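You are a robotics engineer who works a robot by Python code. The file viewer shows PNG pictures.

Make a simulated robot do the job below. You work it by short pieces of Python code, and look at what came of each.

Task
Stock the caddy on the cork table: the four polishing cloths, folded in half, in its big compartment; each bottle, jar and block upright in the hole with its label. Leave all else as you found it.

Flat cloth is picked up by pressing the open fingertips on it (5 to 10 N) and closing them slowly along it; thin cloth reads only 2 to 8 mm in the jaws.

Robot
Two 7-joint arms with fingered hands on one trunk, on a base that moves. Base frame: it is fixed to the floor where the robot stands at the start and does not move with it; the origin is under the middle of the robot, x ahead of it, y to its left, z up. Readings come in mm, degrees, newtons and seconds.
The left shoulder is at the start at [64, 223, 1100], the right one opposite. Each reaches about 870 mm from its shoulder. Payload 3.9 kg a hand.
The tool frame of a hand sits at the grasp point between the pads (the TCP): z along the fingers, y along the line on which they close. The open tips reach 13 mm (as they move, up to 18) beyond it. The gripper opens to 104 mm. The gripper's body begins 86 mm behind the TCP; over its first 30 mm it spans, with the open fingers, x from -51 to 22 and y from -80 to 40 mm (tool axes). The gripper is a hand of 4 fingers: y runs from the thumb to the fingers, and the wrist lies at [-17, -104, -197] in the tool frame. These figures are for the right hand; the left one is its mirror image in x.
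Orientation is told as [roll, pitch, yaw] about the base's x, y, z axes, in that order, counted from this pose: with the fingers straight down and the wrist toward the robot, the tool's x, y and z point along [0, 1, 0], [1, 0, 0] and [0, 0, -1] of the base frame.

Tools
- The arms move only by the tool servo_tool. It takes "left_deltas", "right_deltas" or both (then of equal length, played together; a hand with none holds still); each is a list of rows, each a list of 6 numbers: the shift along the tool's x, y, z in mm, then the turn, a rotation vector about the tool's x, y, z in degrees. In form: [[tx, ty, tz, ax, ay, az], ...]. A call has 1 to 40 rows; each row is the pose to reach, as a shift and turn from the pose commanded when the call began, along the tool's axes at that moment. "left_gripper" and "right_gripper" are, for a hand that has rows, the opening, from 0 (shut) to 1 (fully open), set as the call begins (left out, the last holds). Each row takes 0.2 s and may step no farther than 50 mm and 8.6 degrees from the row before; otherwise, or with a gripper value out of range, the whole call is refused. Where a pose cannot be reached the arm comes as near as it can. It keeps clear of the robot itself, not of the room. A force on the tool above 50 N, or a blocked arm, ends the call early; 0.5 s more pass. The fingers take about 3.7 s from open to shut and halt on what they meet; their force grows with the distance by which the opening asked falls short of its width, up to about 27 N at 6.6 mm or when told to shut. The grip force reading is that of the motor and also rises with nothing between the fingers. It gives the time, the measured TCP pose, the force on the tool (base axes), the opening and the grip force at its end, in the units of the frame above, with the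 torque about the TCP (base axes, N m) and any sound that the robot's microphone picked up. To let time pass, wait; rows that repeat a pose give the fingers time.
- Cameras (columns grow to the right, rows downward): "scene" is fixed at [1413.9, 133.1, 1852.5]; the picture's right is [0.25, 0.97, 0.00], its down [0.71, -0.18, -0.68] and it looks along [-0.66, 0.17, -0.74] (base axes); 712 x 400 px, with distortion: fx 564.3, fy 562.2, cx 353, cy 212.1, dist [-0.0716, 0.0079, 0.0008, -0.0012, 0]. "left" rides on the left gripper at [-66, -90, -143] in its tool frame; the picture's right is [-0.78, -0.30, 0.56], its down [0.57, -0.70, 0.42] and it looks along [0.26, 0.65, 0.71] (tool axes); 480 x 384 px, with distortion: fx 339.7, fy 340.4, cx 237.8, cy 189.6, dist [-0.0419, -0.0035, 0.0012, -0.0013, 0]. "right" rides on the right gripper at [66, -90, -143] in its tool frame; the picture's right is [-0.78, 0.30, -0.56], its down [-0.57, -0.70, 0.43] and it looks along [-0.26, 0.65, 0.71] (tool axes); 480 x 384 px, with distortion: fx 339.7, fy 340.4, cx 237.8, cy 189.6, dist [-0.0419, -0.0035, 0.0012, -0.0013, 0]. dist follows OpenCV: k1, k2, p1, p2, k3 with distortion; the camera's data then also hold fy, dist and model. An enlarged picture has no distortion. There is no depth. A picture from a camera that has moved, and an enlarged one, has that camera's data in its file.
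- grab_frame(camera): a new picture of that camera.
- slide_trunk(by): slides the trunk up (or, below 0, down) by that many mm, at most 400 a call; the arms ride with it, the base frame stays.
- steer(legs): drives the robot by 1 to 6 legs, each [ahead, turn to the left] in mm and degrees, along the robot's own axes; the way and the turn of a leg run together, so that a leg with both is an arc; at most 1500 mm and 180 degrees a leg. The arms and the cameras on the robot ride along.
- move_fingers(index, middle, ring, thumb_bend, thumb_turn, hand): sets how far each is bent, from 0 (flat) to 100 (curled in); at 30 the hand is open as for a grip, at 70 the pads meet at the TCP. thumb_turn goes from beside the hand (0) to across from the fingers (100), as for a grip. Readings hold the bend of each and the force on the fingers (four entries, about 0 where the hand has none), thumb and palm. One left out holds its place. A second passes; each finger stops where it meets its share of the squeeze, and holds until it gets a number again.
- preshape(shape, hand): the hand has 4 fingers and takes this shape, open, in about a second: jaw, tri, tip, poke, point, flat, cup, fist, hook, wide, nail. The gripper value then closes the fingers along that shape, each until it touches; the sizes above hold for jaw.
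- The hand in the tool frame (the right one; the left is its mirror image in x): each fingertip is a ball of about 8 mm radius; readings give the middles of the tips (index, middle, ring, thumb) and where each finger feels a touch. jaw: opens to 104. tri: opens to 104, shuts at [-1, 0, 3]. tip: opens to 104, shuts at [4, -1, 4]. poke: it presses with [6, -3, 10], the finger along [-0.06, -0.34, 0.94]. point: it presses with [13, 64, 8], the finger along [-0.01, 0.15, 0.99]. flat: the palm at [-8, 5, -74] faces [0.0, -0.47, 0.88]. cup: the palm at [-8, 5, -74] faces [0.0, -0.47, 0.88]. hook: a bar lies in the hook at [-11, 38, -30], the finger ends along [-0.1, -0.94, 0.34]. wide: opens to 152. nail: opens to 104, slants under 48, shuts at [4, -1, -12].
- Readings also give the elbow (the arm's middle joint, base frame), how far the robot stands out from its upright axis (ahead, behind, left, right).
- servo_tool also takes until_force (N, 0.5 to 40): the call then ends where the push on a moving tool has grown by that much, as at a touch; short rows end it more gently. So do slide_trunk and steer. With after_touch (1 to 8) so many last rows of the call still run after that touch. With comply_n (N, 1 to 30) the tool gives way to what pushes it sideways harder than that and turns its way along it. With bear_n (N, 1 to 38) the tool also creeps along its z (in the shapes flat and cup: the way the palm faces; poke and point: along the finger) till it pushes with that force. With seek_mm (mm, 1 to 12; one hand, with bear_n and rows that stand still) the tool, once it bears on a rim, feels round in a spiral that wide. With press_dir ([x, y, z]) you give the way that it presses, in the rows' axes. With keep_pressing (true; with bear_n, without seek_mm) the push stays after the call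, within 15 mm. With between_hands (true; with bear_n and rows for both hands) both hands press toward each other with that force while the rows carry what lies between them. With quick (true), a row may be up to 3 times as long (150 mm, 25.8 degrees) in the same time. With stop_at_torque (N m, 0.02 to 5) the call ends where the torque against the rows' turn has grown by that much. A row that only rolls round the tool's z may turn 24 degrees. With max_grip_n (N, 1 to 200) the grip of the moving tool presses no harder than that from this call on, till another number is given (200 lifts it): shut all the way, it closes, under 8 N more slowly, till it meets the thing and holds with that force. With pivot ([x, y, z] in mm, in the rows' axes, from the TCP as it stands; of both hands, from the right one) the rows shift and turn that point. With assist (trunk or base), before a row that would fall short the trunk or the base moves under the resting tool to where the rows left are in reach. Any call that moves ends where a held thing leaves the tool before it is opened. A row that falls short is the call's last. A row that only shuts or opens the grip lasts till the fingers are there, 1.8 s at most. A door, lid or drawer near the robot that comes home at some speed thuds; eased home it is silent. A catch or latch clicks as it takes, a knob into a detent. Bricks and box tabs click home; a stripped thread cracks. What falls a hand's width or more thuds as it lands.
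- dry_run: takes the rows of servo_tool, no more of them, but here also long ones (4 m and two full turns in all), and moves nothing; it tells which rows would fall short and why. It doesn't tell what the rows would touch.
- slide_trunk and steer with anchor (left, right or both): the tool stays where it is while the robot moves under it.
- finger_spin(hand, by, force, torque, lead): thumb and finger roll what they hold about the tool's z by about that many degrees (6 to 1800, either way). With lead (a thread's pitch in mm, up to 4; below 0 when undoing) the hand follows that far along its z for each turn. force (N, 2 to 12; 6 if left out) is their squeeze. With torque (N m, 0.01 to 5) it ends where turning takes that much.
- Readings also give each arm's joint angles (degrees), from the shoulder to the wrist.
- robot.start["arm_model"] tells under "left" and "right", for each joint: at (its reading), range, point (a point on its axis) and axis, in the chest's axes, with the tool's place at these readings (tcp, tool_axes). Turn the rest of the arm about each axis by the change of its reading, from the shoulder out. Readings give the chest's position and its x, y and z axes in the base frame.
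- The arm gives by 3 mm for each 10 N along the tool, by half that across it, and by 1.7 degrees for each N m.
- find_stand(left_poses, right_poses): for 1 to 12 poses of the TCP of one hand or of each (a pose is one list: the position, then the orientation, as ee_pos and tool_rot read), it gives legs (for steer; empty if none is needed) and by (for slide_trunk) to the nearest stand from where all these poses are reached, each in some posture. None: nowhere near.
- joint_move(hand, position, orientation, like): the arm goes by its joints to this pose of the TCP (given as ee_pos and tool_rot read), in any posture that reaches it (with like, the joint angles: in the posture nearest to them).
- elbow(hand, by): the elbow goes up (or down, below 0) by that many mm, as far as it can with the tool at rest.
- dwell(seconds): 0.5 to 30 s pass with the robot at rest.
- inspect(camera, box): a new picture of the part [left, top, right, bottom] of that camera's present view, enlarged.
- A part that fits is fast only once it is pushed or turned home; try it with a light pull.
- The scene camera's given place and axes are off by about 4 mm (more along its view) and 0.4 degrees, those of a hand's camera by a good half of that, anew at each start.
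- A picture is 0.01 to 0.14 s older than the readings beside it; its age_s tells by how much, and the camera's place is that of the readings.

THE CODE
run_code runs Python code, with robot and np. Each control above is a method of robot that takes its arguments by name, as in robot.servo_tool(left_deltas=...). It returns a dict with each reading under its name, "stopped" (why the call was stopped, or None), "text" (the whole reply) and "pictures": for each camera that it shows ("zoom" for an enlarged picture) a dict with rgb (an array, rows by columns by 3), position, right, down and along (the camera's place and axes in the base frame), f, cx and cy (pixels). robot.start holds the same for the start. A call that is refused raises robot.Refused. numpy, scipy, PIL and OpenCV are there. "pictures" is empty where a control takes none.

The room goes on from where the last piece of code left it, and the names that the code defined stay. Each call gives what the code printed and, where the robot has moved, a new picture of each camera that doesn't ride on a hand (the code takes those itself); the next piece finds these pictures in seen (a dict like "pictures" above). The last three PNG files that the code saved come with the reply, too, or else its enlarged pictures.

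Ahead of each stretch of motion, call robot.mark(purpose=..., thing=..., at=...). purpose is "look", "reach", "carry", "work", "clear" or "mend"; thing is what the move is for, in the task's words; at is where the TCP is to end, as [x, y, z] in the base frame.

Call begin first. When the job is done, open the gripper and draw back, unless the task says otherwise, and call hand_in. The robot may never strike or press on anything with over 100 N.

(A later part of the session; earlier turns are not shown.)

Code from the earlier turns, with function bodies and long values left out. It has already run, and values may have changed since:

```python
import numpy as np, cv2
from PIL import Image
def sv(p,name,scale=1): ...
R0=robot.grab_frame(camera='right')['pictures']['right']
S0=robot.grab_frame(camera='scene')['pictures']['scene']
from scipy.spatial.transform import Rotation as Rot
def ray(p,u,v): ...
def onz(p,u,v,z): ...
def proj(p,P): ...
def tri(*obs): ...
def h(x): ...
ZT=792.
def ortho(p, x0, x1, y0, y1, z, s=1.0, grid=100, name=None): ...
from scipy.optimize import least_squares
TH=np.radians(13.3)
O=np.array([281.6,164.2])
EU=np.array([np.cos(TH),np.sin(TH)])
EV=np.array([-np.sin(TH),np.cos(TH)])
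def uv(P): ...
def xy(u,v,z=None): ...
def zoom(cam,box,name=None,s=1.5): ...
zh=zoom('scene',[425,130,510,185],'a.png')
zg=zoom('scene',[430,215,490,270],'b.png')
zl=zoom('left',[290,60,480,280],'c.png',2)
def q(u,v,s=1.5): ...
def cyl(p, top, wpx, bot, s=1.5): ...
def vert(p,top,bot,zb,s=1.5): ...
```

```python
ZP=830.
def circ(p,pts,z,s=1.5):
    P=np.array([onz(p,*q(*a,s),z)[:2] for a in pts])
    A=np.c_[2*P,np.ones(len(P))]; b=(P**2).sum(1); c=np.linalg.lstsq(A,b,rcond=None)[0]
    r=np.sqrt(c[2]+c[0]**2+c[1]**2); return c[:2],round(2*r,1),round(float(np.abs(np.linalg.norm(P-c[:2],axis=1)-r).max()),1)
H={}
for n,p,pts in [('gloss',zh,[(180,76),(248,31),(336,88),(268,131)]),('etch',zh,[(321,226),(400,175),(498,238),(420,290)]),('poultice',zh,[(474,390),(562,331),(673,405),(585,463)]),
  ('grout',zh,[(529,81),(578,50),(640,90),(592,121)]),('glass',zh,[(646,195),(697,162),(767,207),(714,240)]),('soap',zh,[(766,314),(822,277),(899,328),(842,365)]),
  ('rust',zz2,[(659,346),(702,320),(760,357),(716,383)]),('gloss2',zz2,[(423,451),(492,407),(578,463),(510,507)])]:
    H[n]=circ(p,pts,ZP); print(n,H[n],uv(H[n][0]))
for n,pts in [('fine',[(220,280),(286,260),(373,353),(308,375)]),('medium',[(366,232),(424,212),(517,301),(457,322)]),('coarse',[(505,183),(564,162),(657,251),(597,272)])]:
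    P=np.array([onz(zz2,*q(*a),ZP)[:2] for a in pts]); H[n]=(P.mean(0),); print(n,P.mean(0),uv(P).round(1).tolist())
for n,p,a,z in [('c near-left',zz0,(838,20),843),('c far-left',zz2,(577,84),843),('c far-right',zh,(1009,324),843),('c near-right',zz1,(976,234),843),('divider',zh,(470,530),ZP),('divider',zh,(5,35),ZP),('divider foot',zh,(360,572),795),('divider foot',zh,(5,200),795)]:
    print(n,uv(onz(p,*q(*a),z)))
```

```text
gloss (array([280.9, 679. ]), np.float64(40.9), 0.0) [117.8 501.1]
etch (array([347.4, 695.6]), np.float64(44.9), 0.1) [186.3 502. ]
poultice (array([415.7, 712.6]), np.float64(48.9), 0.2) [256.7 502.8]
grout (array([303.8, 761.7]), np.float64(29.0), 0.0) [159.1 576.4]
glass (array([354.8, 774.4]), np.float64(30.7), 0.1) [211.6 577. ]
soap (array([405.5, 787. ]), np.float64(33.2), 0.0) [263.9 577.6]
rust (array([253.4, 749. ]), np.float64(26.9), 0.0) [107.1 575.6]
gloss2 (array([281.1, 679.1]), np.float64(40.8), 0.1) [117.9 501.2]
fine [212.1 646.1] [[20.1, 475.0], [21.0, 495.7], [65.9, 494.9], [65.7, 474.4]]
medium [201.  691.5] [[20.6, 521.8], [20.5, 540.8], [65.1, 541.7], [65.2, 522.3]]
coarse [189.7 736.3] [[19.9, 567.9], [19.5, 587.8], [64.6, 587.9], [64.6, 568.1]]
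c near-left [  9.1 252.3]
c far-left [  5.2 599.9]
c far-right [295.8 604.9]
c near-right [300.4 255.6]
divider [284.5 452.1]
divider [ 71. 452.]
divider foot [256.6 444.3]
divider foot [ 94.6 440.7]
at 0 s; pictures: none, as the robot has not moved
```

```python
R00=np.array([[0,1,0],[1,0,0],[0,0,-1.]]).T
def Rm(rpy): return Rot.from_euler('xyz',rpy,degrees=True).as_matrix()@R00
def rpy_of(R): return Rot.from_matrix(R@R00.T).as_euler('xyz',degrees=True)
ST=dict(robot.start)
AM=robot.start['arm_model']
def fk(hand,qq):
    m=AM[hand]; R=np.eye(3); t=np.zeros(3); pts=[]
    for i in range(7):
        a=np.array(m['axis'][i]); a=a/np.linalg.norm(a); p=np.array(m['point'][i])
        pts.append(R@p+t)
        Ri=Rot.from_rotvec(a*np.radians(qq[i]-m['at'][i])).as_matrix()
        t=R@(p-Ri@p)+t; R=R@Ri
    return R@np.array(m['tcp'])+t, R@np.array(m['tool_axes']).T, np.array(pts)
def ik(hand,P,R,q0,chest=(0,0,1099.),head=0,w=0.02):
    Rc=Rot.from_euler('z',head,degrees=True).as_matrix(); Pc=Rc.T@(np.array(P)-np.array(chest)); Rr=Rc.T@R
    rg=np.array(AM[hand]['range']); q0=np.clip(np.array(q0,float),rg[:,0]+1.1,rg[:,1]-1.1)
    def f(x):
        p,r,_=fk(hand,x)
        return np.r_[p-Pc,Rot.from_matrix(r@Rr.T).as_rotvec()*300,w*(x-q0)]
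    s=least_squares(f,q0,bounds=(rg[:,0]+1,rg[:,1]-1))
    e=f(s.x); el=Rc@fk(hand,s.x)[2][3]+np.array(chest)
    return s.x,round(float(np.linalg.norm(e[:6])),1),el
qL=ST['left_joint angles']
for cz in (1099,1200,1280):
  print('chest',cz)
  for n,P,yaw in [('yel',(369,228,848),128),('yel',(369,228,848),-52),('blk',(545,331,848),122),('blk',(545,331,848),-58),('red',(266,340,860),13),('red',(266,340,860),90),('fine',(212,646,850),103),('coarse',(190,736,850),103),('coarse',(190,736,850),-77),('soap',(405,787,880),13),('soap',(405,787,880),60),('soap',(405,787,880),103),('rust',(253,749,865),13)]:
    x,e,el=ik('left',P,Rm([0,0,yaw]),qL,(0,0,cz)); print(n,yaw,x.round(0),e,el)
r=robot.dry_run(left_deltas=[[0,0,50,0,0,0]]); print(r)
```

```text
chest 1099
yel 128 [ -13.  -22.  -18.  123.  -68. -114.  104.] 109.0 [ 41.9 106.2 834.3]
yel -52 [  -3.    8.   10.  143.   46. -114.  -32.] 25.3 [ 81.3 269.2 812.4]
blk 122 [  49.  -18.   38.   76.  -74. -114.   91.] 0.0 [287.3 116.5 924.7]
blk -58 [ 16.  45.   6. 105.  75. -92. -38.] 0.0 [176.1 422.8 914.6]
red 13 [  17.  -22.   42.  143.  -15. -114.  -36.] 98.7 [168.1 127.6 841.2]
red 90 [ -14.  -22.   -8.  143.  -68. -110.   51.] 20.3 [ 39.2 110.8 832.6]
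fine 103 [ -30.   33.   41.  125.   11. -107.   73.] 0.0 [-55.5 389.6 893.9]
coarse 103 [-29.  40.  48. 109.  16. -97.  66.] 0.0 [-46.7 418.  915.1]
coarse -77 [ -17.   85.   21.   41.  112. -114. -127.] 0.1 [  60.4  512.6 1080.5]
soap 13 [  1.  69.  34.  61.  70. -74. -27.] 0.0 [  98.5  498.  1009.8]
soap 60 [ -6.  65.  28.  78.  39. -73.  36.] 0.0 [ 75.2 490.8 986.7]
soap 103 [  9.  67.  12.  69.  24. -93.  77.] 0.0 [131.3 488.6 997.1]
rust 13 [-27.  50.  61.  90.  71. -82. -28.] 0.0 [-28.6 456.2 953.5]
chest 1200
yel 128 [ -11.  -22.  -13.  110.  -59. -114.  114.] 57.8 [ 51.4 108.9 933.4]
yel -52 [-24.  46.  -4. 141.  55. -67. -23.] 0.0 [ -15.8  426.5 1009.9]
blk 122 [  35.  -10.   20.   70.  -52. -114.  106.] 0.0 [256.3 163.6 978.7]
blk -58 [ 12.  39.   1.  98.  69. -83. -47.] 0.0 [156.8 403.5 988.4]
red 13 [-65.  69.  -2. 143. -13. -42.  80.] 41.2 [ -99.5  466.  1179.8]
red 90 [ -33.   18.  -20.  143.  -32. -114.   96.] 0.0 [-75.4 293.3 955.4]
fine 103 [-31.  25.  32. 117.   1. -93.  77.] 0.0 [-63.7 351.7 973.6]
coarse 103 [-28.  33.  40. 101.   9. -84.  70.] 0.0 [-47.1 388.6 989.6]
coarse -77 [   8.   73.   14.   21.   87. -111. -140.] 2.8 [ 122.2  500.4 1129.7]
soap 13 [  3.  62.  30.  54.  68. -65. -34.] 0.0 [ 108.6  483.6 1077.2]
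soap 60 [ -4.  56.  23.  72.  31. -63.  35.] 0.0 [  81.5  468.6 1045.4]
soap 103 [  9.  58.   9.  62.  18. -82.  80.] 0.0 [ 135.9  468.5 1058.3]
rust 13 [-26.  45.  52.  85.  70. -71. -35.] 0.0 [ -30.6  439.1 1031.5]
chest 1280
yel 128 [  -7.  -22.   -8.   98.  -54. -114.  122.] 14.5 [  70.3  111.3 1011.8]
yel -52 [-24.  41. -11. 131.  50. -60. -31.] 0.0 [ -23.1  402.2 1069.7]
blk 122 [  28.    5.   -4.   64.  -21. -114.  125.] 0.0 [ 240.3  233.  1040.5]
blk -58 [ 11.  35.  -2.  89.  65. -76. -56.] 0.0 [ 154.6  383.  1051.8]
red 13 [-57.  10.  -4. 141.   4. -49.  11.] 0.0 [-171.2  239.3 1104.4]
red 90 [ -36.   22.  -23.  132.  -28. -103.  107.] 0.0 [ -87.7  310.3 1048.2]
fine 103 [-29.  21.  27. 107.  -5. -81.  80.] 0.0 [ -57.6  330.9 1039.9]
coarse 103 [-25.  29.  35.  91.   3. -74.  73.] 0.0 [ -36.4  372.7 1053.1]
coarse -77 [   6.   68.    9.   20.   89. -102. -143.] 21.7 [ 121.5  490.9 1179.3]
soap 13 [ 12.  58.  25.  39.  69. -58. -46.] 0.1 [ 142.3  472.7 1148.8]
soap 60 [  0.  50.  20.  62.  27. -53.  34.] 0.0 [  99.2  450.6 1101.8]
soap 103 [ 12.  53.   4.  50.  14. -72.  83.] 0.0 [ 153.5  451.1 1119.1]
rust 13 [-23.  43.  46.  75.  70. -63. -42.] 0.0 [ -16.9  432.  1096.2]
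{'stopped': None, 'text': 'every row is in reach\nleft fingertips at the last pose, as now bent (base frame): [[464.0, 461.0, 908.0], [465.0, 484.0, 907.0], [465.0, 508.0, 911.0], [345.0, 474.0, 911.0]]', 'every row is in reach': '', 'left fingertips at the last pose, as now bent (base frame)': [[464.0, 461.0, 908.0], [465.0, 484.0, 907.0], [465.0, 508.0, 911.0], [345.0, 474.0, 911.0]], 'pictures': {}}
at 0 s; pictures: scene
```

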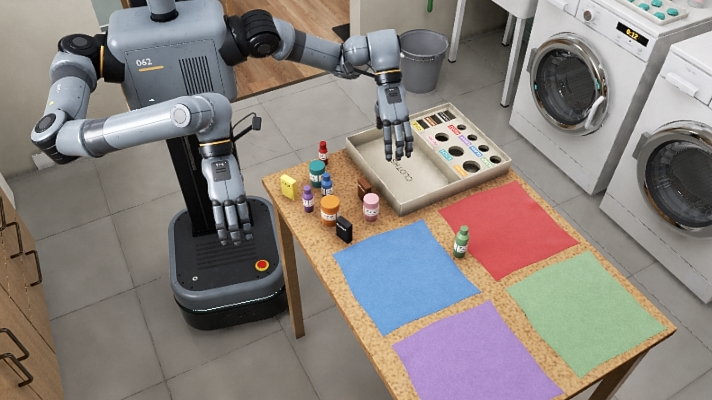

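```python
from scipy.interpolate import CubicSpline, PchipInterpolator
from scipy.spatial.transform import Slerp
CMD={}
def meas(hand): return np.array(ST[hand+'_ee_pos'],float),Rm(ST[hand+'_tool_rot'])
def sync(*hands):
    for hd in hands or ('left','right'): CMD[hd]=meas(hd)
sync()
def upd(r):
    for k,v in r.items():
        if k!='pictures': ST[k]=v
    return r
def show(*hands,extra=False):
    print('t',ST['t'],'stopped:',ST['stopped'])
    for hd in hands or ('left',):
        print(' ',hd,ST[hd+'_ee_pos'],ST[hd+'_tool_rot'],'F',ST[hd+'_force'],'gap',ST[hd+'_finger_gap'],'grip',ST[hd+'_grip_force'],'| cmd',CMD[hd][0],rpy_of(CMD[hd][1]))
        print('    tips',ST[hd+'_fingertips'],'ff',ST[hd+'_finger forces'],'\n    q',ST[hd+'_joint angles'],'elbow',ST[hd+'_elbow'])
    for line in ST['text'].split('\n'):
        if any(w in line.lower() for w in ('sound','heard','short','touch','left the')): print('  !',line)
def dense(P0,R0,wps,rad=35):
    # polyline with rounded corners; orientations are blended between the waypoints
    Ps=[np.array(P0,float)]+[np.array(w[0],float) for w in wps]
    Rs=[R0]
    for w in wps: Rs.append(Rs[-1] if w[1] is None else (Rm(w[1]) if np.shape(w[1])==(3,) else w[1]))
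    n=len(Ps)-1; L=[max(np.linalg.norm(Ps[i+1]-Ps[i]),1e-6) for i in range(n)]
    sl=Slerp(np.arange(n+1),Rot.from_matrix(np.array(Rs)))
    out=[];par=[]
    cut=[0]+[min(rad,L[i-1]*0.5,L[i]*0.5) for i in range(1,n)]+[0]
    for i in range(n):
        a=cut[i]/L[i]; b=1-cut[i+1]/L[i]
        for t in np.linspace(a,b,60): out.append(Ps[i]+(Ps[i+1]-Ps[i])*t); par.append(i+t)
        if i<n-1:
            A=Ps[i]+(Ps[i+1]-Ps[i])*b; a2=cut[i+1]/L[i+1]; C=Ps[i+1]+(Ps[i+2]-Ps[i+1])*a2
            for t in np.linspace(0,1,22)[1:-1]:
                out.append((1-t)**2*A+2*t*(1-t)*Ps[i+1]+t*t*C); par.append((1-t)*(i+b)+t*(i+1+a2))
    return np.array(out),np.clip(np.array(par),0,n),sl
def plan(hand,wps,v=36,w=7.,n=None,rad=35,nmin=2,start=None):
    P0,R0=start or CMD[hand]; pts,par,sl=dense(P0,R0,wps,rad); Rr=sl(par)
    ds=np.linalg.norm(np.diff(pts,axis=0),axis=1); da=np.degrees((Rr[1:]*Rr[:-1].inv()).magnitude())
    c=np.r_[0,np.cumsum(np.maximum(ds/v,da/w)+1e-9)]; tot=c[-1]
    N=n or max(nmin,int(np.ceil(tot+min(3,2*np.sqrt(tot)))))
    ramp=min(3.,N/2.); tt=np.linspace(0,N,400); vel=np.minimum(1,np.minimum(tt,N-tt)/ramp)+1e-6
    S=np.r_[0,np.cumsum((vel[1:]+vel[:-1])/2)]; S/=S[-1]; s=np.interp(np.arange(1,N+1),tt,S)*tot
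    P=np.stack([np.interp(s,c,pts[:,k]) for k in range(3)],1); R=sl(np.interp(s,c,par)).as_matrix()
    return list(zip(P,R))
def rows_of(hand,poses):
    P0,R0=CMD[hand]
    return [[float(round(x,3)) for x in np.r_[R0.T@(P-P0),np.degrees(Rot.from_matrix(R0.T@R).as_rotvec())]] for P,R in poses]
def play(left=None,right=None,dry=False,**kw):
    a={}
    if left is not None: a['left_deltas']=rows_of('left',left)
    if right is not None: a['right_deltas']=rows_of('right',right)
    if dry: return robot.dry_run(**a)['text']
    r=upd(robot.servo_tool(**a,**kw))
    for hd,ps in (('left',left),('right',right)):
        if ps is None: continue
        if r['stopped'] or 'bear_n' in kw or 'comply_n' in kw or np.linalg.norm(meas(hd)[0]-ps[-1][0])>6: sync(hd)
        else: CMD[hd]=(np.array(ps[-1][0]),np.array(ps[-1][1]))
    return r
def hold(hand,n): return [CMD[hand]]*n
def cam(c): return robot.grab_frame(camera=c)['pictures'][c]
def mark(p,t,at): robot.mark(purpose=p,thing=t,at=[float(round(x,1)) for x in at])
ITEM=dict(soap=dict(c=[661.5,587],top=886.5,d=30),glass=dict(c=[403,320],top=878,d=28),grout=dict(c=[429.5,266],top=871,d=26),rust=dict(c=[267.5,340],top=866,d=24),
 poultice=dict(c=[480.5,312.3],top=861.5,d=46),etch=dict(c=[339.5,308],top=857,d=42),gloss=dict(c=[494,412.4],top=860,d=38),
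 fine=dict(c=[369.1,227.7],top=854,a=38.5),medium=dict(c=[431,412],top=854,a=16),coarse=dict(c=[544.8,331.3],top=854,a=32))
tgt=[661.5,587,925]
ps=plan('left',[([640,578,950],[0,0,33]),(tgt,[0,0,35])])
print(len(ps),play(left=ps,dry=True))
mark('reach','SOAP bottle',[661.5,587,877])
upd(robot.preshape(shape='tri',hand='left')); show()
play(left=ps,left_gripper=0.42); show()
print(ST['text'])
Ls=cam('left'); sv(Ls,'a.png',2); zs=zoom('scene',[410,170,510,280],'b.png')
```

```text
12 every row is in reach
left fingertips at the last pose, as now bent (base frame): [[717.0, 611.0, 922.0], [704.0, 630.0, 921.0], [690.0, 650.0, 925.0], [612.0, 552.0, 924.0]]
t 0.9 stopped: None
  left [405.2, 473.5, 961.5] [0.3, 0.4, -0.2] F [-0.2, 0.0, -0.1] gap 103.8 grip 0.0 | cmd [405.2 473.6 961.5] [ 0.3  0.4 -0.2]
    tips [[-12.0, 58.3, 3.3], [10.1, 60.1, 3.4], [30.2, -8.1, -48.4], [-0.1, -59.5, 1.3]] ff [0.0, 0.0, 0.0, 0.1, 0.1, 0.1] 
    q [-17.6, 54.2, 42.7, 132.4, 67.7, -91.6, 10.9] elbow [19.0, 468.0, 950.9]
t 3.8 stopped: None
  left [661.7, 587.2, 924.9] [0.2, 0.0, 34.8] F [0.0, 0.0, 0.0] gap 43.6 grip 0.2 | cmd [661.5 587.  925. ] [ 0.  0. 35.]
    tips [[-8.8, 28.6, 3.9], [10.4, 28.9, 3.0], [30.0, -6.6, -53.2], [0.7, -29.9, 3.1]] ff [0.0, 0.0, 0.1, 0.1, 0.1, 0.0] 
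    q [39.8, 61.9, -14.9, 68.5, 42.2, -74.3, 34.2] elbow [240.0, 452.9, 1025.0]
t: 3.8
left_ee_pos: [661.7, 587.2, 924.9]
left_tool_rot: [0.2, 0.0, 34.8]
left_force: [0.0, 0.0, 0.0]
left_torque: [0.0, -0.01, 0.0]
left_finger_gap: 43.6
left_grip_force: 0.2
left_shape: tri
left_bend: [54.0, 54.0, 95.0, 53.0, 100.0]
left_finger forces: [0.0, 0.0, 0.1, 0.1, 0.1, 0.0]
left_fingertips: [[-8.8, 28.6, 3.9], [10.4, 28.9, 3.0], [30.0, -6.6, -53.2], [0.7, -29.9, 3.1]]
left_joint angles: [39.8, 61.9, -14.9, 68.5, 42.2, -74.3, 34.2]
left_elbow: [240.0, 452.9, 1025.0]
right_ee_pos: [592.5, 92.2, 987.8]
right_tool_rot: [-0.2, 0.0, -0.5]
right_force: [0.0, -0.1, 0.1]
right_torque: [0.02, 0.01, 0.01]
right_finger_gap: 103.6
right_grip_force: 0.0
right_shape: jaw
right_bend: [30.0, 30.0, 30.0, 30.0, 98.0]
right_finger forces: [0.1, 0.1, 0.1, 0.1, 0.1, 0.0]
right_fingertips: [[11.7, 59.0, 3.0], [-11.1, 59.9, 3.5], [-35.2, 59.3, -0.8], [0.1, -59.5, 0.6]]
right_joint angles: [83.0, 25.4, -51.0, 79.7, -132.4, 93.5, -119.1]
right_elbow: [380.1, -239.9, 1106.2]
left joints allow a turn about the tool's z of: [50.0, -60.0]
trunk travel left (down, up): [-552.0, 388.0]
robot x, y, heading: [1.4, 0.3, -0.1]
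stands out: [720.0, 240.0, 640.0, 310.0]
chest position: [0.1, 0.2, 1099.1]
chest axes: [[1.0, 0.0, -0.0001], [0.0, 1.0, -0.0002], [0.0001, 0.0002, 1.0]]
at 4 s; pictures: scene, a.png, b.png
```

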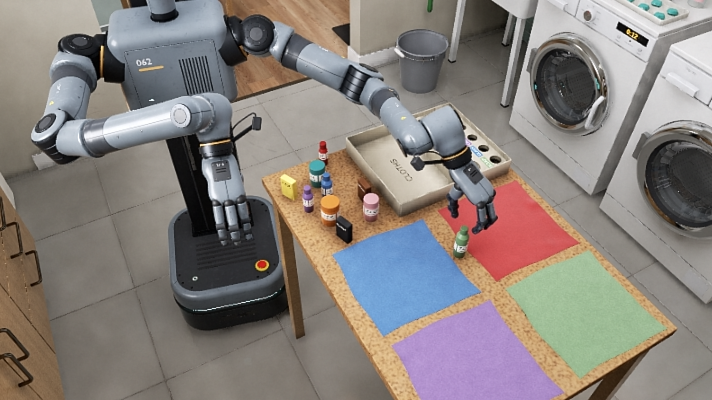

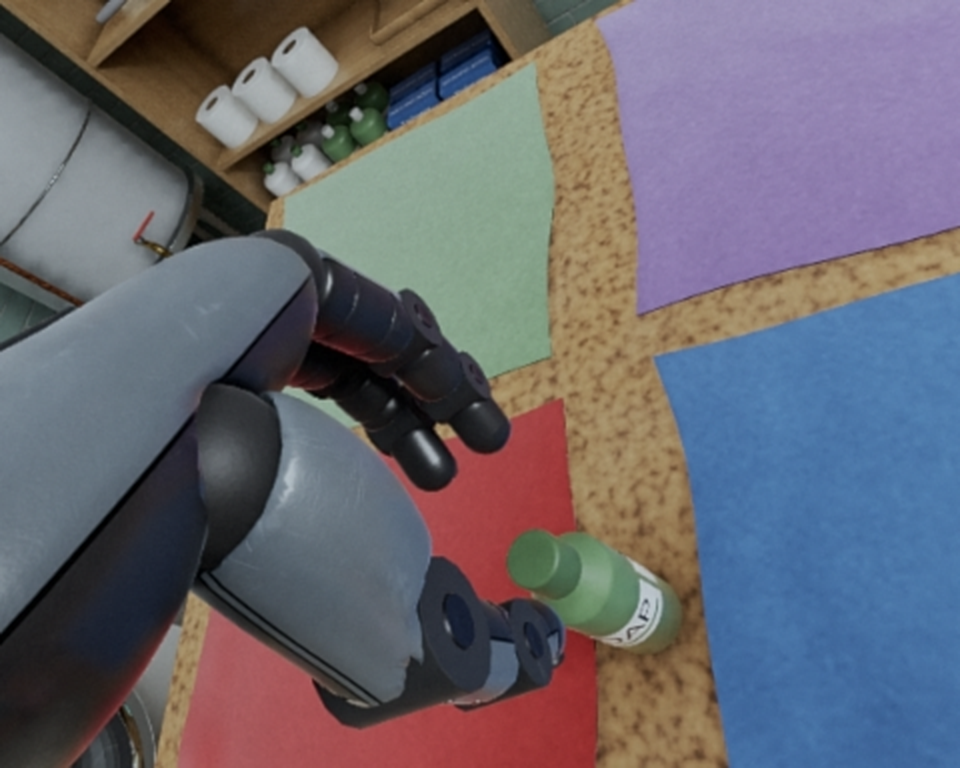

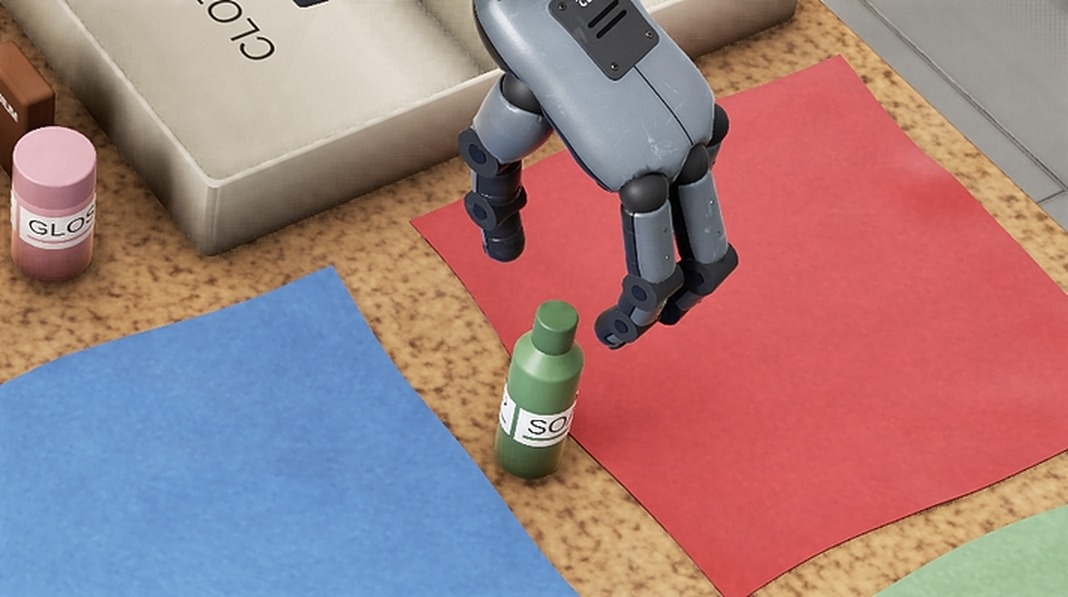

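```python
class Canvas:
    def __init__(s,p,sc=2):
        s.p=p; s.sc=sc; im=np.asarray(p['rgb']).astype(np.uint8); s.im=cv2.resize(im,None,fx=sc,fy=sc,interpolation=cv2.INTER_CUBIC)
    def px(s,P): return (proj(s.p,P)+0.5)*s.sc-0.5
    def poly(s,P,col=(255,255,0),closed=True): cv2.polylines(s.im,[np.round(s.px(P)*16).astype(np.int32)],closed,col,1,cv2.LINE_AA,4)
    def ring(s,c,d,col=(255,255,0),R=np.eye(3)):
        t=np.linspace(0,2*np.pi,60); s.poly(np.array(c)+(np.stack([np.cos(t),np.sin(t),0*t],1)*d/2)@R.T,col)
    def ball(s,c,r=8,col=(0,255,255)):
        d=np.array(c)-s.p['position']; d/=np.linalg.norm(d); a=np.cross(d,[0,0,1]); a/=np.linalg.norm(a); s.ring(c,2*r,col,np.stack([a,np.cross(d,a),d],1))
    def tips(s,hand):
        P,R=meas(hand)
        for t in ST[hand+'_fingertips']: s.ball(P+R@np.array(t))
    def save(s,n): Image.fromarray(s.im).save(n)
zl=zoom('left',[190,180,370,350])
c=Canvas(zl,2); c.tips('left'); c.ring([661.5,587,886.5],18); c.ring([661.5,587,ZT],30); c.save('a.png')
c=Canvas(zs,1.5); c.tips('left'); c.ring([661.5,587,886.5],18); c.ring([661.5,587,ZT],30); c.save('b.png')
for n,a,b in [('b3',(961,584),(655,355)),('p2',(981,600),(638,318)),('r4',(997,563),(561,398)),('g1',(1012,579),(550,358)),('g4',(1160,757),(535,63)),('g3',(1336,656),(284,198)),('p3',(1128,786),(596,19))]:
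    print(n,tri((S0,h(a[0]),h(a[1])),(Ls,h(b[0]),h(b[1]))))
```

```text
b3 (array([775.7, 597.7, 793.2]), [4.9, 4.9])
p2 (array([799.9, 611.5, 789.9]), [3.9, 3.9])
r4 (array([757.6, 648.7, 791.3]), [3.2, 3.2])
g1 (array([781.7, 658.2, 790.6]), [4.7, 4.7])
g4 (array([1025.8,  713.4,  792.1]), [4.7, 4.7])
g3 (array([970.3, 961.6, 797.9]), [5.9, 5.9])
p3 (array([1046.2,  666.5,  792.8]), [5.2, 5.2])
at 4 s; pictures: a.png, b.png
```

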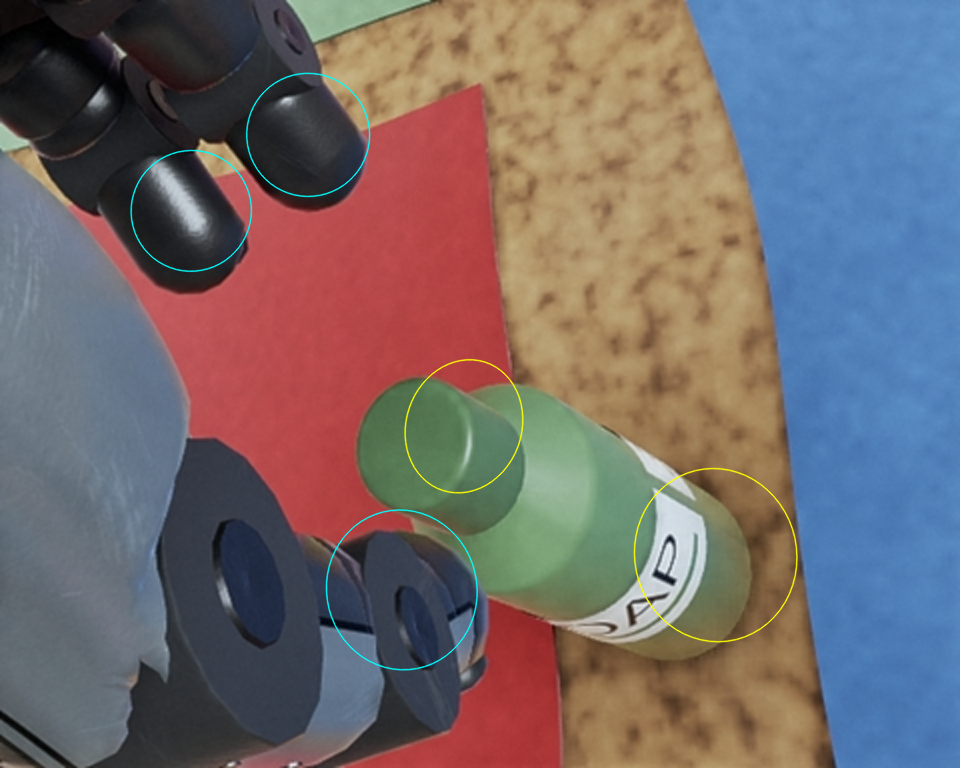

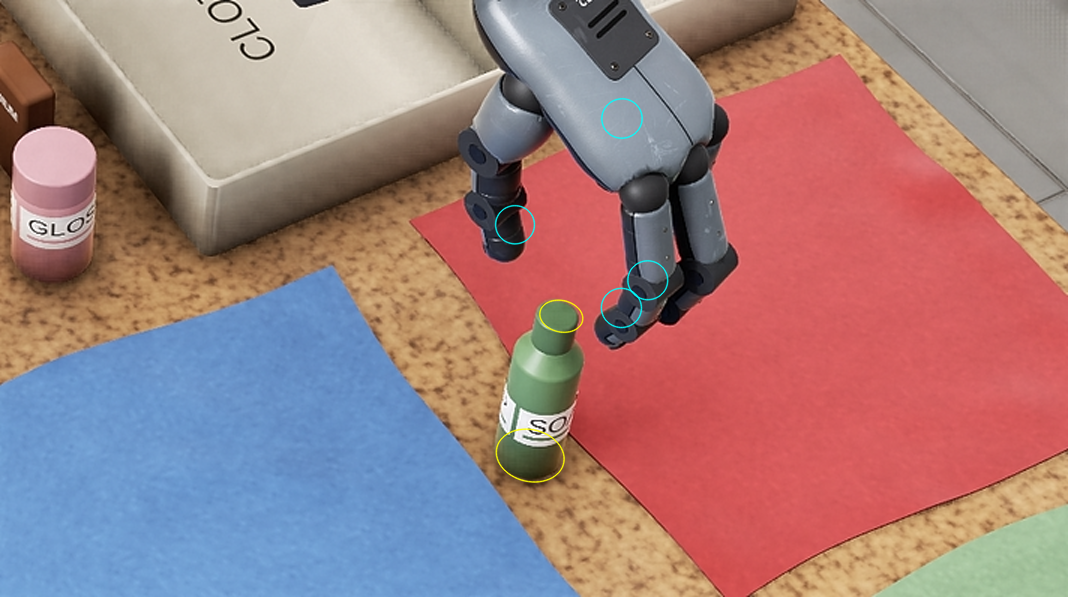

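```python
print('cap by hand cam',onz(zl,*q(414,443,2),886.5),'bottom',onz(zl,*q(668,573,2),ZT))
P,R=meas('left')
for i,(u,v) in {0:(308,150),1:(188,233),3:(415,612)}.items():
    T=P+R@np.array(ST['left_fingertips'][i]); o,d=ray(zl,*q(u,v,2)); X=o+d*((T-o)@d); print(i,'seen-told in tool',R.T@(X-T))
print('cam in tool',R.T@(zl['position']-P))
zf=zoom('left',[170,150,290,270]); c=Canvas(zf,2); c.tips('left'); c.save('a.png')
zr=zoom('right',[170,120,330,384]); c=Canvas(zr,2); c.tips('right'); c.save('b.png')
zq=zoom('scene',[195,200,275,260]); c=Canvas(zq,1.5); c.tips('right'); c.save('c.png')
```

```text
cap by hand cam [658.4 594.  886.5] bottom [656.9 594.9 792. ]
0 seen-told in tool [ 1.1 -1.5  0.8]
1 seen-told in tool [ 1.9 -2.3  0.8]
3 seen-told in tool [-0.1 -2.6  1. ]
cam in tool [ -65.8  -90.2 -143.2]
at 4 s; pictures: a.png, b.png, c.png
```

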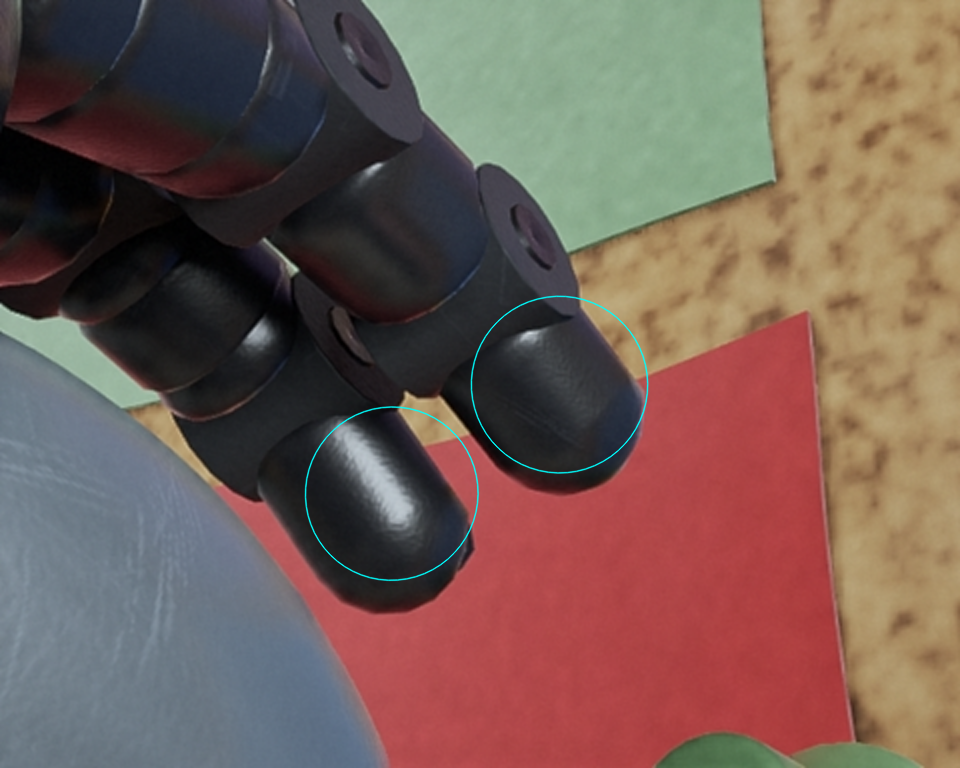

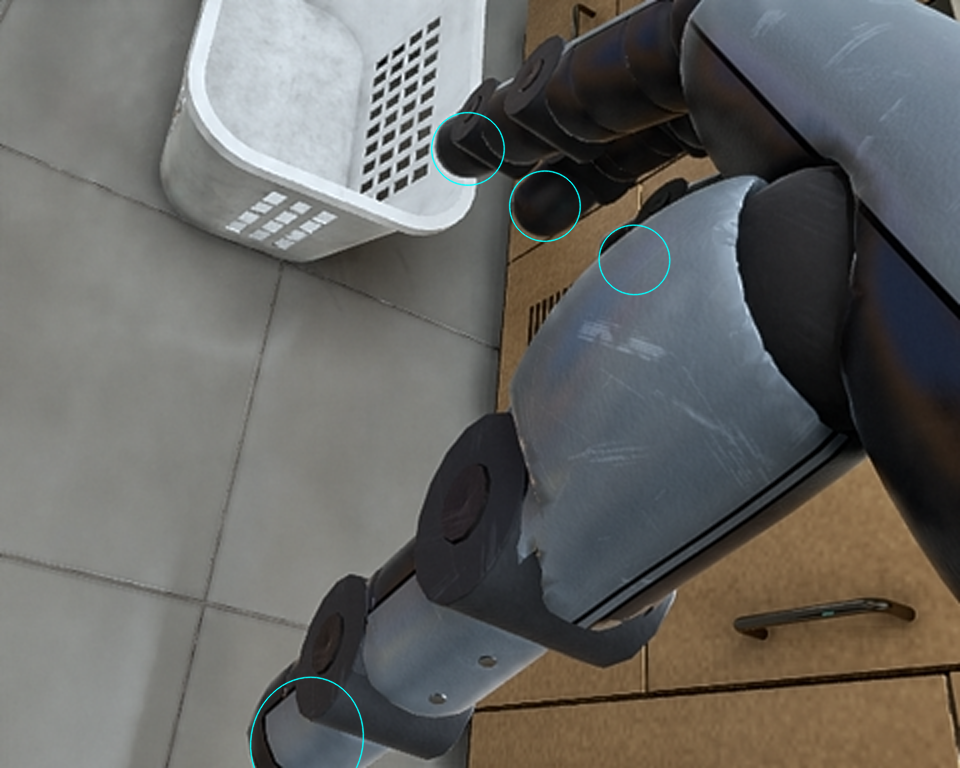

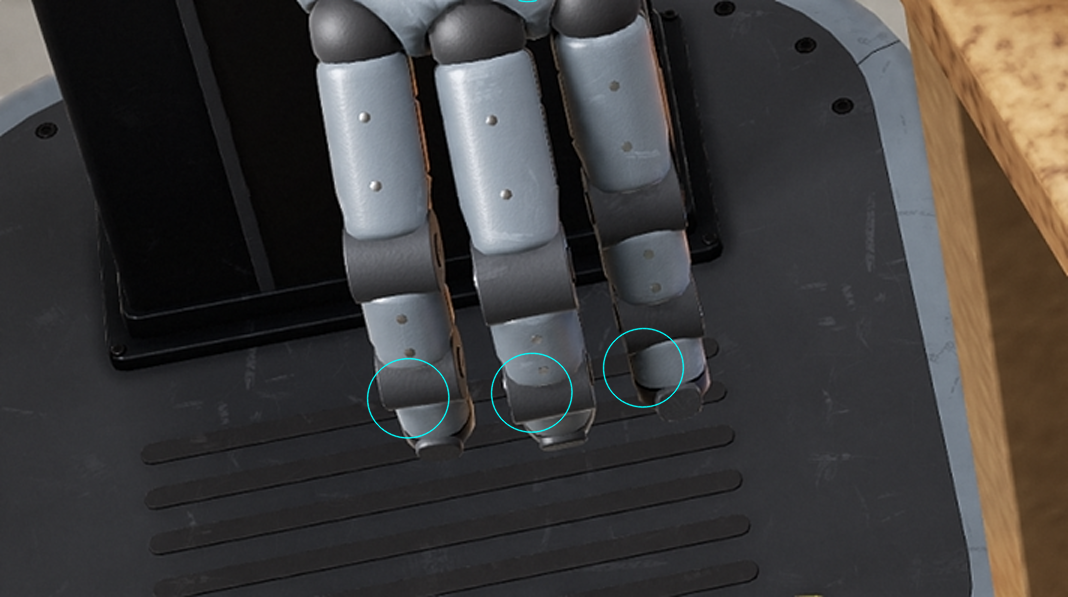

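```python
DL=np.array([1.2,-2.2,0.9])
def fix(p,hand='left'):
    p=dict(p); P,R=meas(hand)
    if hand=='left': p['position']=np.array(p['position'])-R@DL
    return p
ps=plan('left',[([659.2,590.5,887],None)],v=20)
play(left=ps,left_gripper=0.34); show()
zl=fix(zoom('left',[190,180,370,350])); zs=zoom('scene',[430,205,500,265])
c=Canvas(zl,2); c.tips('left'); c.ring([659.2,590.5,892.5],18); c.ring([659.2,590.5,798],30); c.save('a.png')
c=Canvas(zs,1.5); c.tips('left'); c.save('b.png')
```

```text
t 5.2 stopped: None
  left [659.1, 590.4, 886.7] [0.2, 0.0, 35.2] F [0.1, -0.1, 0.0] gap 34.6 grip 0.1 | cmd [659.2 590.5 887. ] [ 0.  0. 35.]
    tips [[-8.3, 25.8, 4.6], [10.9, 25.3, 3.6], [30.0, -6.6, -53.2], [0.1, -25.8, 2.6]] ff [0.0, 0.0, 0.1, 0.0, 0.0, 0.1] 
    q [36.2, 60.3, -14.9, 68.2, 40.6, -70.5, 35.4] elbow [233.0, 451.9, 1009.2]
at 5 s; pictures: scene, a.png, b.png
```

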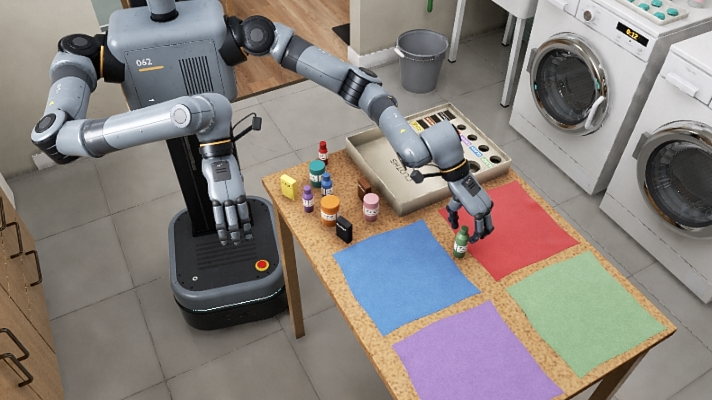

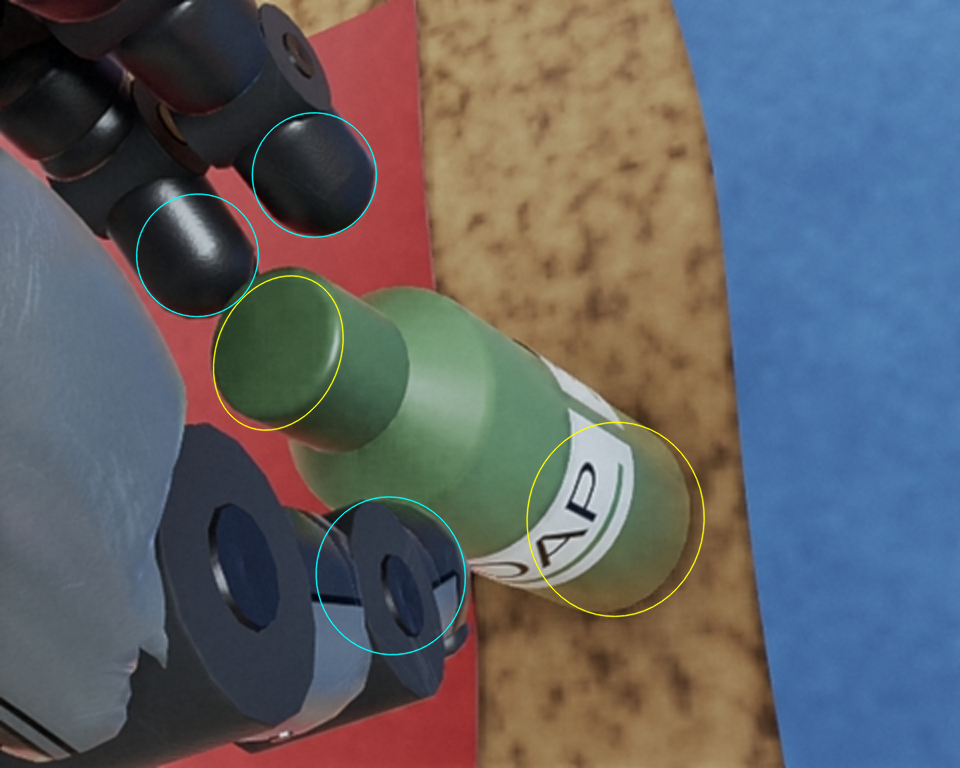

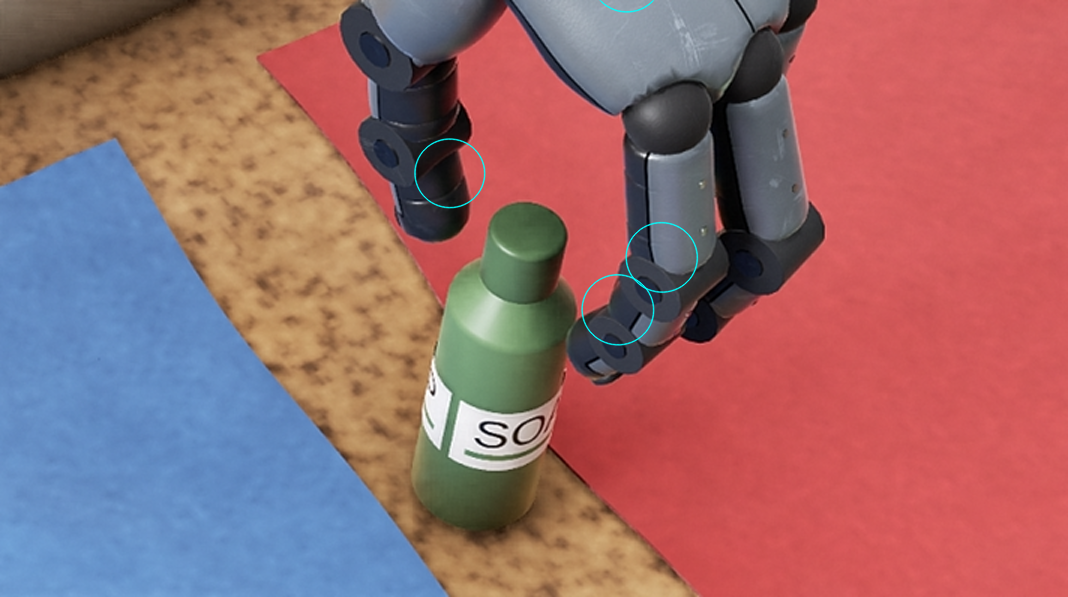

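```python
ps=plan('left',[([659.6,588.7,888.3],None)],n=1)
play(left=ps+ps*3,left_gripper=0.0,max_grip_n=12); show(); print([k for k in ST if 'touch' in k or 'contact' in k]); print(ST['text'][:900])
zl=fix(zoom('left',[190,180,370,350])); zs=zoom('scene',[430,205,500,265])
c=Canvas(zl,2); c.tips('left'); c.save('a.png')
c=Canvas(zs,1.5); c.save('b.png')
```

```text
t 6.5 stopped: None
  left [659.4, 588.6, 888.0] [0.2, -0.1, 35.2] F [0.5, 0.4, 1.1] gap 10.3 grip 4.2 | cmd [659.6 588.7 888.3] [ 0.  0. 35.]
    tips [[-8.5, 11.7, 4.9], [10.7, 10.3, 4.1], [30.0, -6.6, -53.2], [0.3, -18.9, 3.3]] ff [0.4, 1.7, 0.0, 0.0, 1.0, 0.1] 
    q [36.3, 60.3, -14.9, 68.5, 40.5, -70.7, 35.6] elbow [233.0, 451.9, 1009.2]
  ! left_touch: [[-4.1, 4.6, 4.1], [7.2, 6.7, 13.3], -, [1.0, -11.2, 2.4]]
['left_touch']
t: 6.5
left_ee_pos: [659.4, 588.6, 888.0]
left_tool_rot: [0.2, -0.1, 35.2]
left_force: [0.5, 0.4, 1.1]
left_mean force: [0.3, -0.15, 0.27]
left_torque: [0.03, -0.01, 0.0]
left_finger_gap: 10.3
left_grip_force: 4.2
left_shape: tri
left_bend: [67.0, 68.0, 95.0, 64.0, 100.0]
left_finger forces: [0.4, 1.7, 0.0, 0.0, 1.0, 0.1]
left_fingertips: [[-8.5, 11.7, 4.9], [10.7, 10.3, 4.1], [30.0, -6.6, -53.2], [0.3, -18.9, 3.3]]
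left_touch: [[-4.1, 4.6, 4.1], [7.2, 6.7, 13.3], -, [1.0, -11.2, 2.4]]
left_joint angles: [36.3, 60.3, -14.9, 68.5, 40.5, -70.7, 35.6]
left_elbow: [233.0, 451.9, 1009.2]
right_ee_pos: [592.6, 92.2, 987.8]
right_tool_rot: [-0.2, 0.0, -0.5]
right_force: [0.1, 0.0, 0.1]
right_mean force: [0.03, 0.04, 0.03]
right_torque: [-0.01, 0.02, 0.0]
right_finger_gap: 103.6
right_grip_force: 0.1
right_shape: jaw
right_bend: [30.0, 30.0, 30.0, 30.0, 98.0]
right_finger forces: [0.1, 0.1, 0.0,
at 6 s; pictures: scene, a.png, b.png
```

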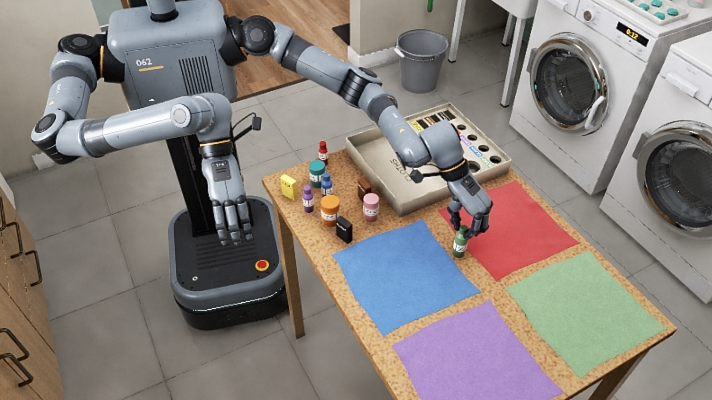

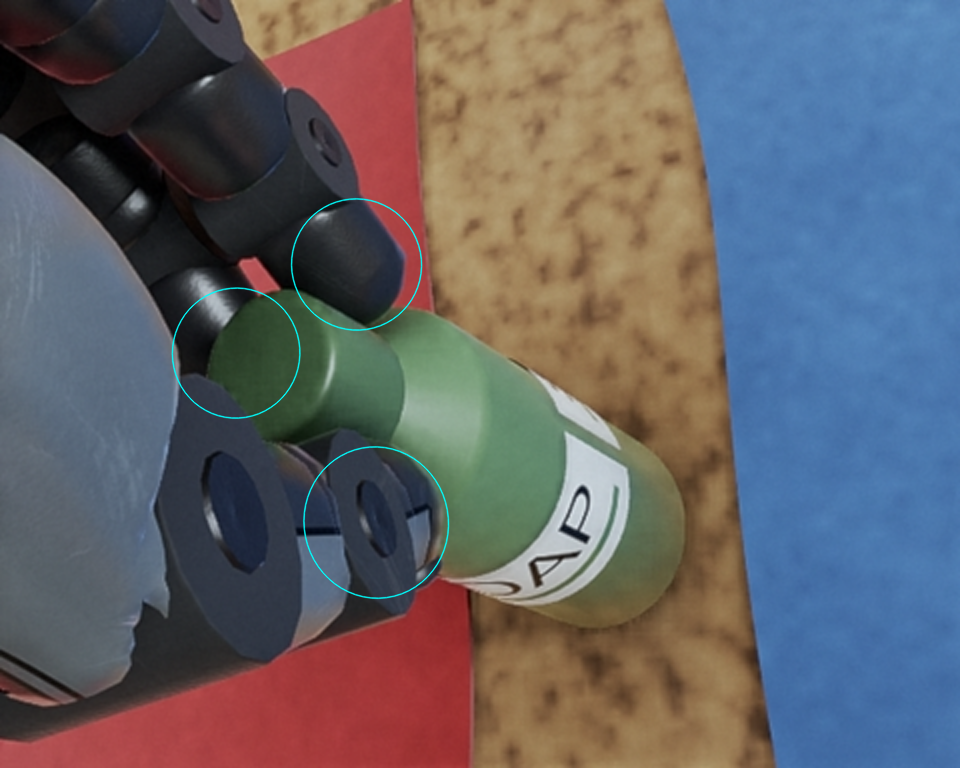

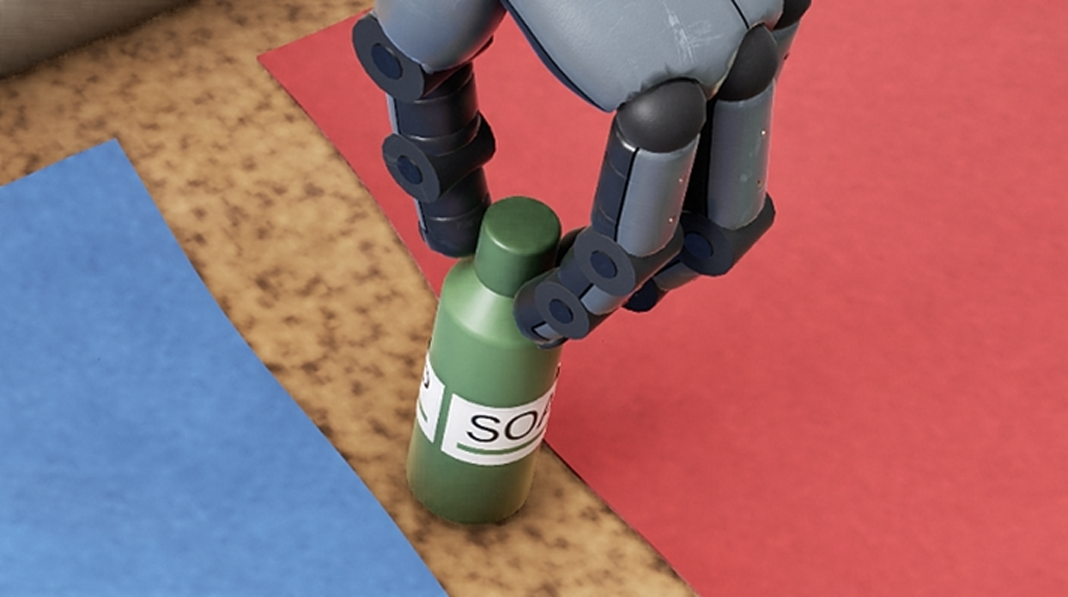

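```python
OFF=np.array([-3.5,2,6.])
inh=np.array([0.9,-2.3,90.])
Rt=Rm([0,0,40]); B=np.array([405.5,787,830])+OFF+[0,0,20]; T=B-Rt@inh
P0=CMD['left'][0]
mark('carry','SOAP bottle',T-[0,0,55])
ps=hold('left',1)+plan('left',[(P0+[0,0,85],None),([T[0],T[1],975],Rt),(T,Rt)],rad=45)
print(play(left=ps,dry=True)[:60]); play(left=ps); show()
Lf=fix(cam('left')); sv(Lf,'a.png',2)
zl=fix(zoom('left',[200,190,380,350])); zs=zoom('scene',[455,115,520,180])
sv(zl,'b.png',2); sv(zs,'c.png',1.5)
```

```text
every row is in reach
left fingertips at the last pose, as n
t 10.3 stopped: None
  left [404.0, 789.8, 945.5] [0.0, 0.4, 39.9] F [0.3, 0.0, -0.4] gap 7.2 grip 11.8 | cmd [404.3 789.8 946. ] [ 0.  0. 40.]
    tips [[-7.6, 10.7, 4.0], [11.5, 8.1, 4.4], [30.1, -4.4, -64.5], [1.3, -16.2, 3.3]] ff [7.6, 4.1, 0.0, 0.0, 11.1, 0.0] 
    q [-5.4, 71.8, 35.0, 74.1, 56.2, -75.5, 10.3] elbow [78.0, 504.0, 1024.0]
  ! left_touch: [[-5.7, 6.7, 4.2], [6.0, 5.2, 7.1], -, [-0.1, -9.9, 3.1]]
at 10 s; pictures: scene, a.png, b.png, c.png
```

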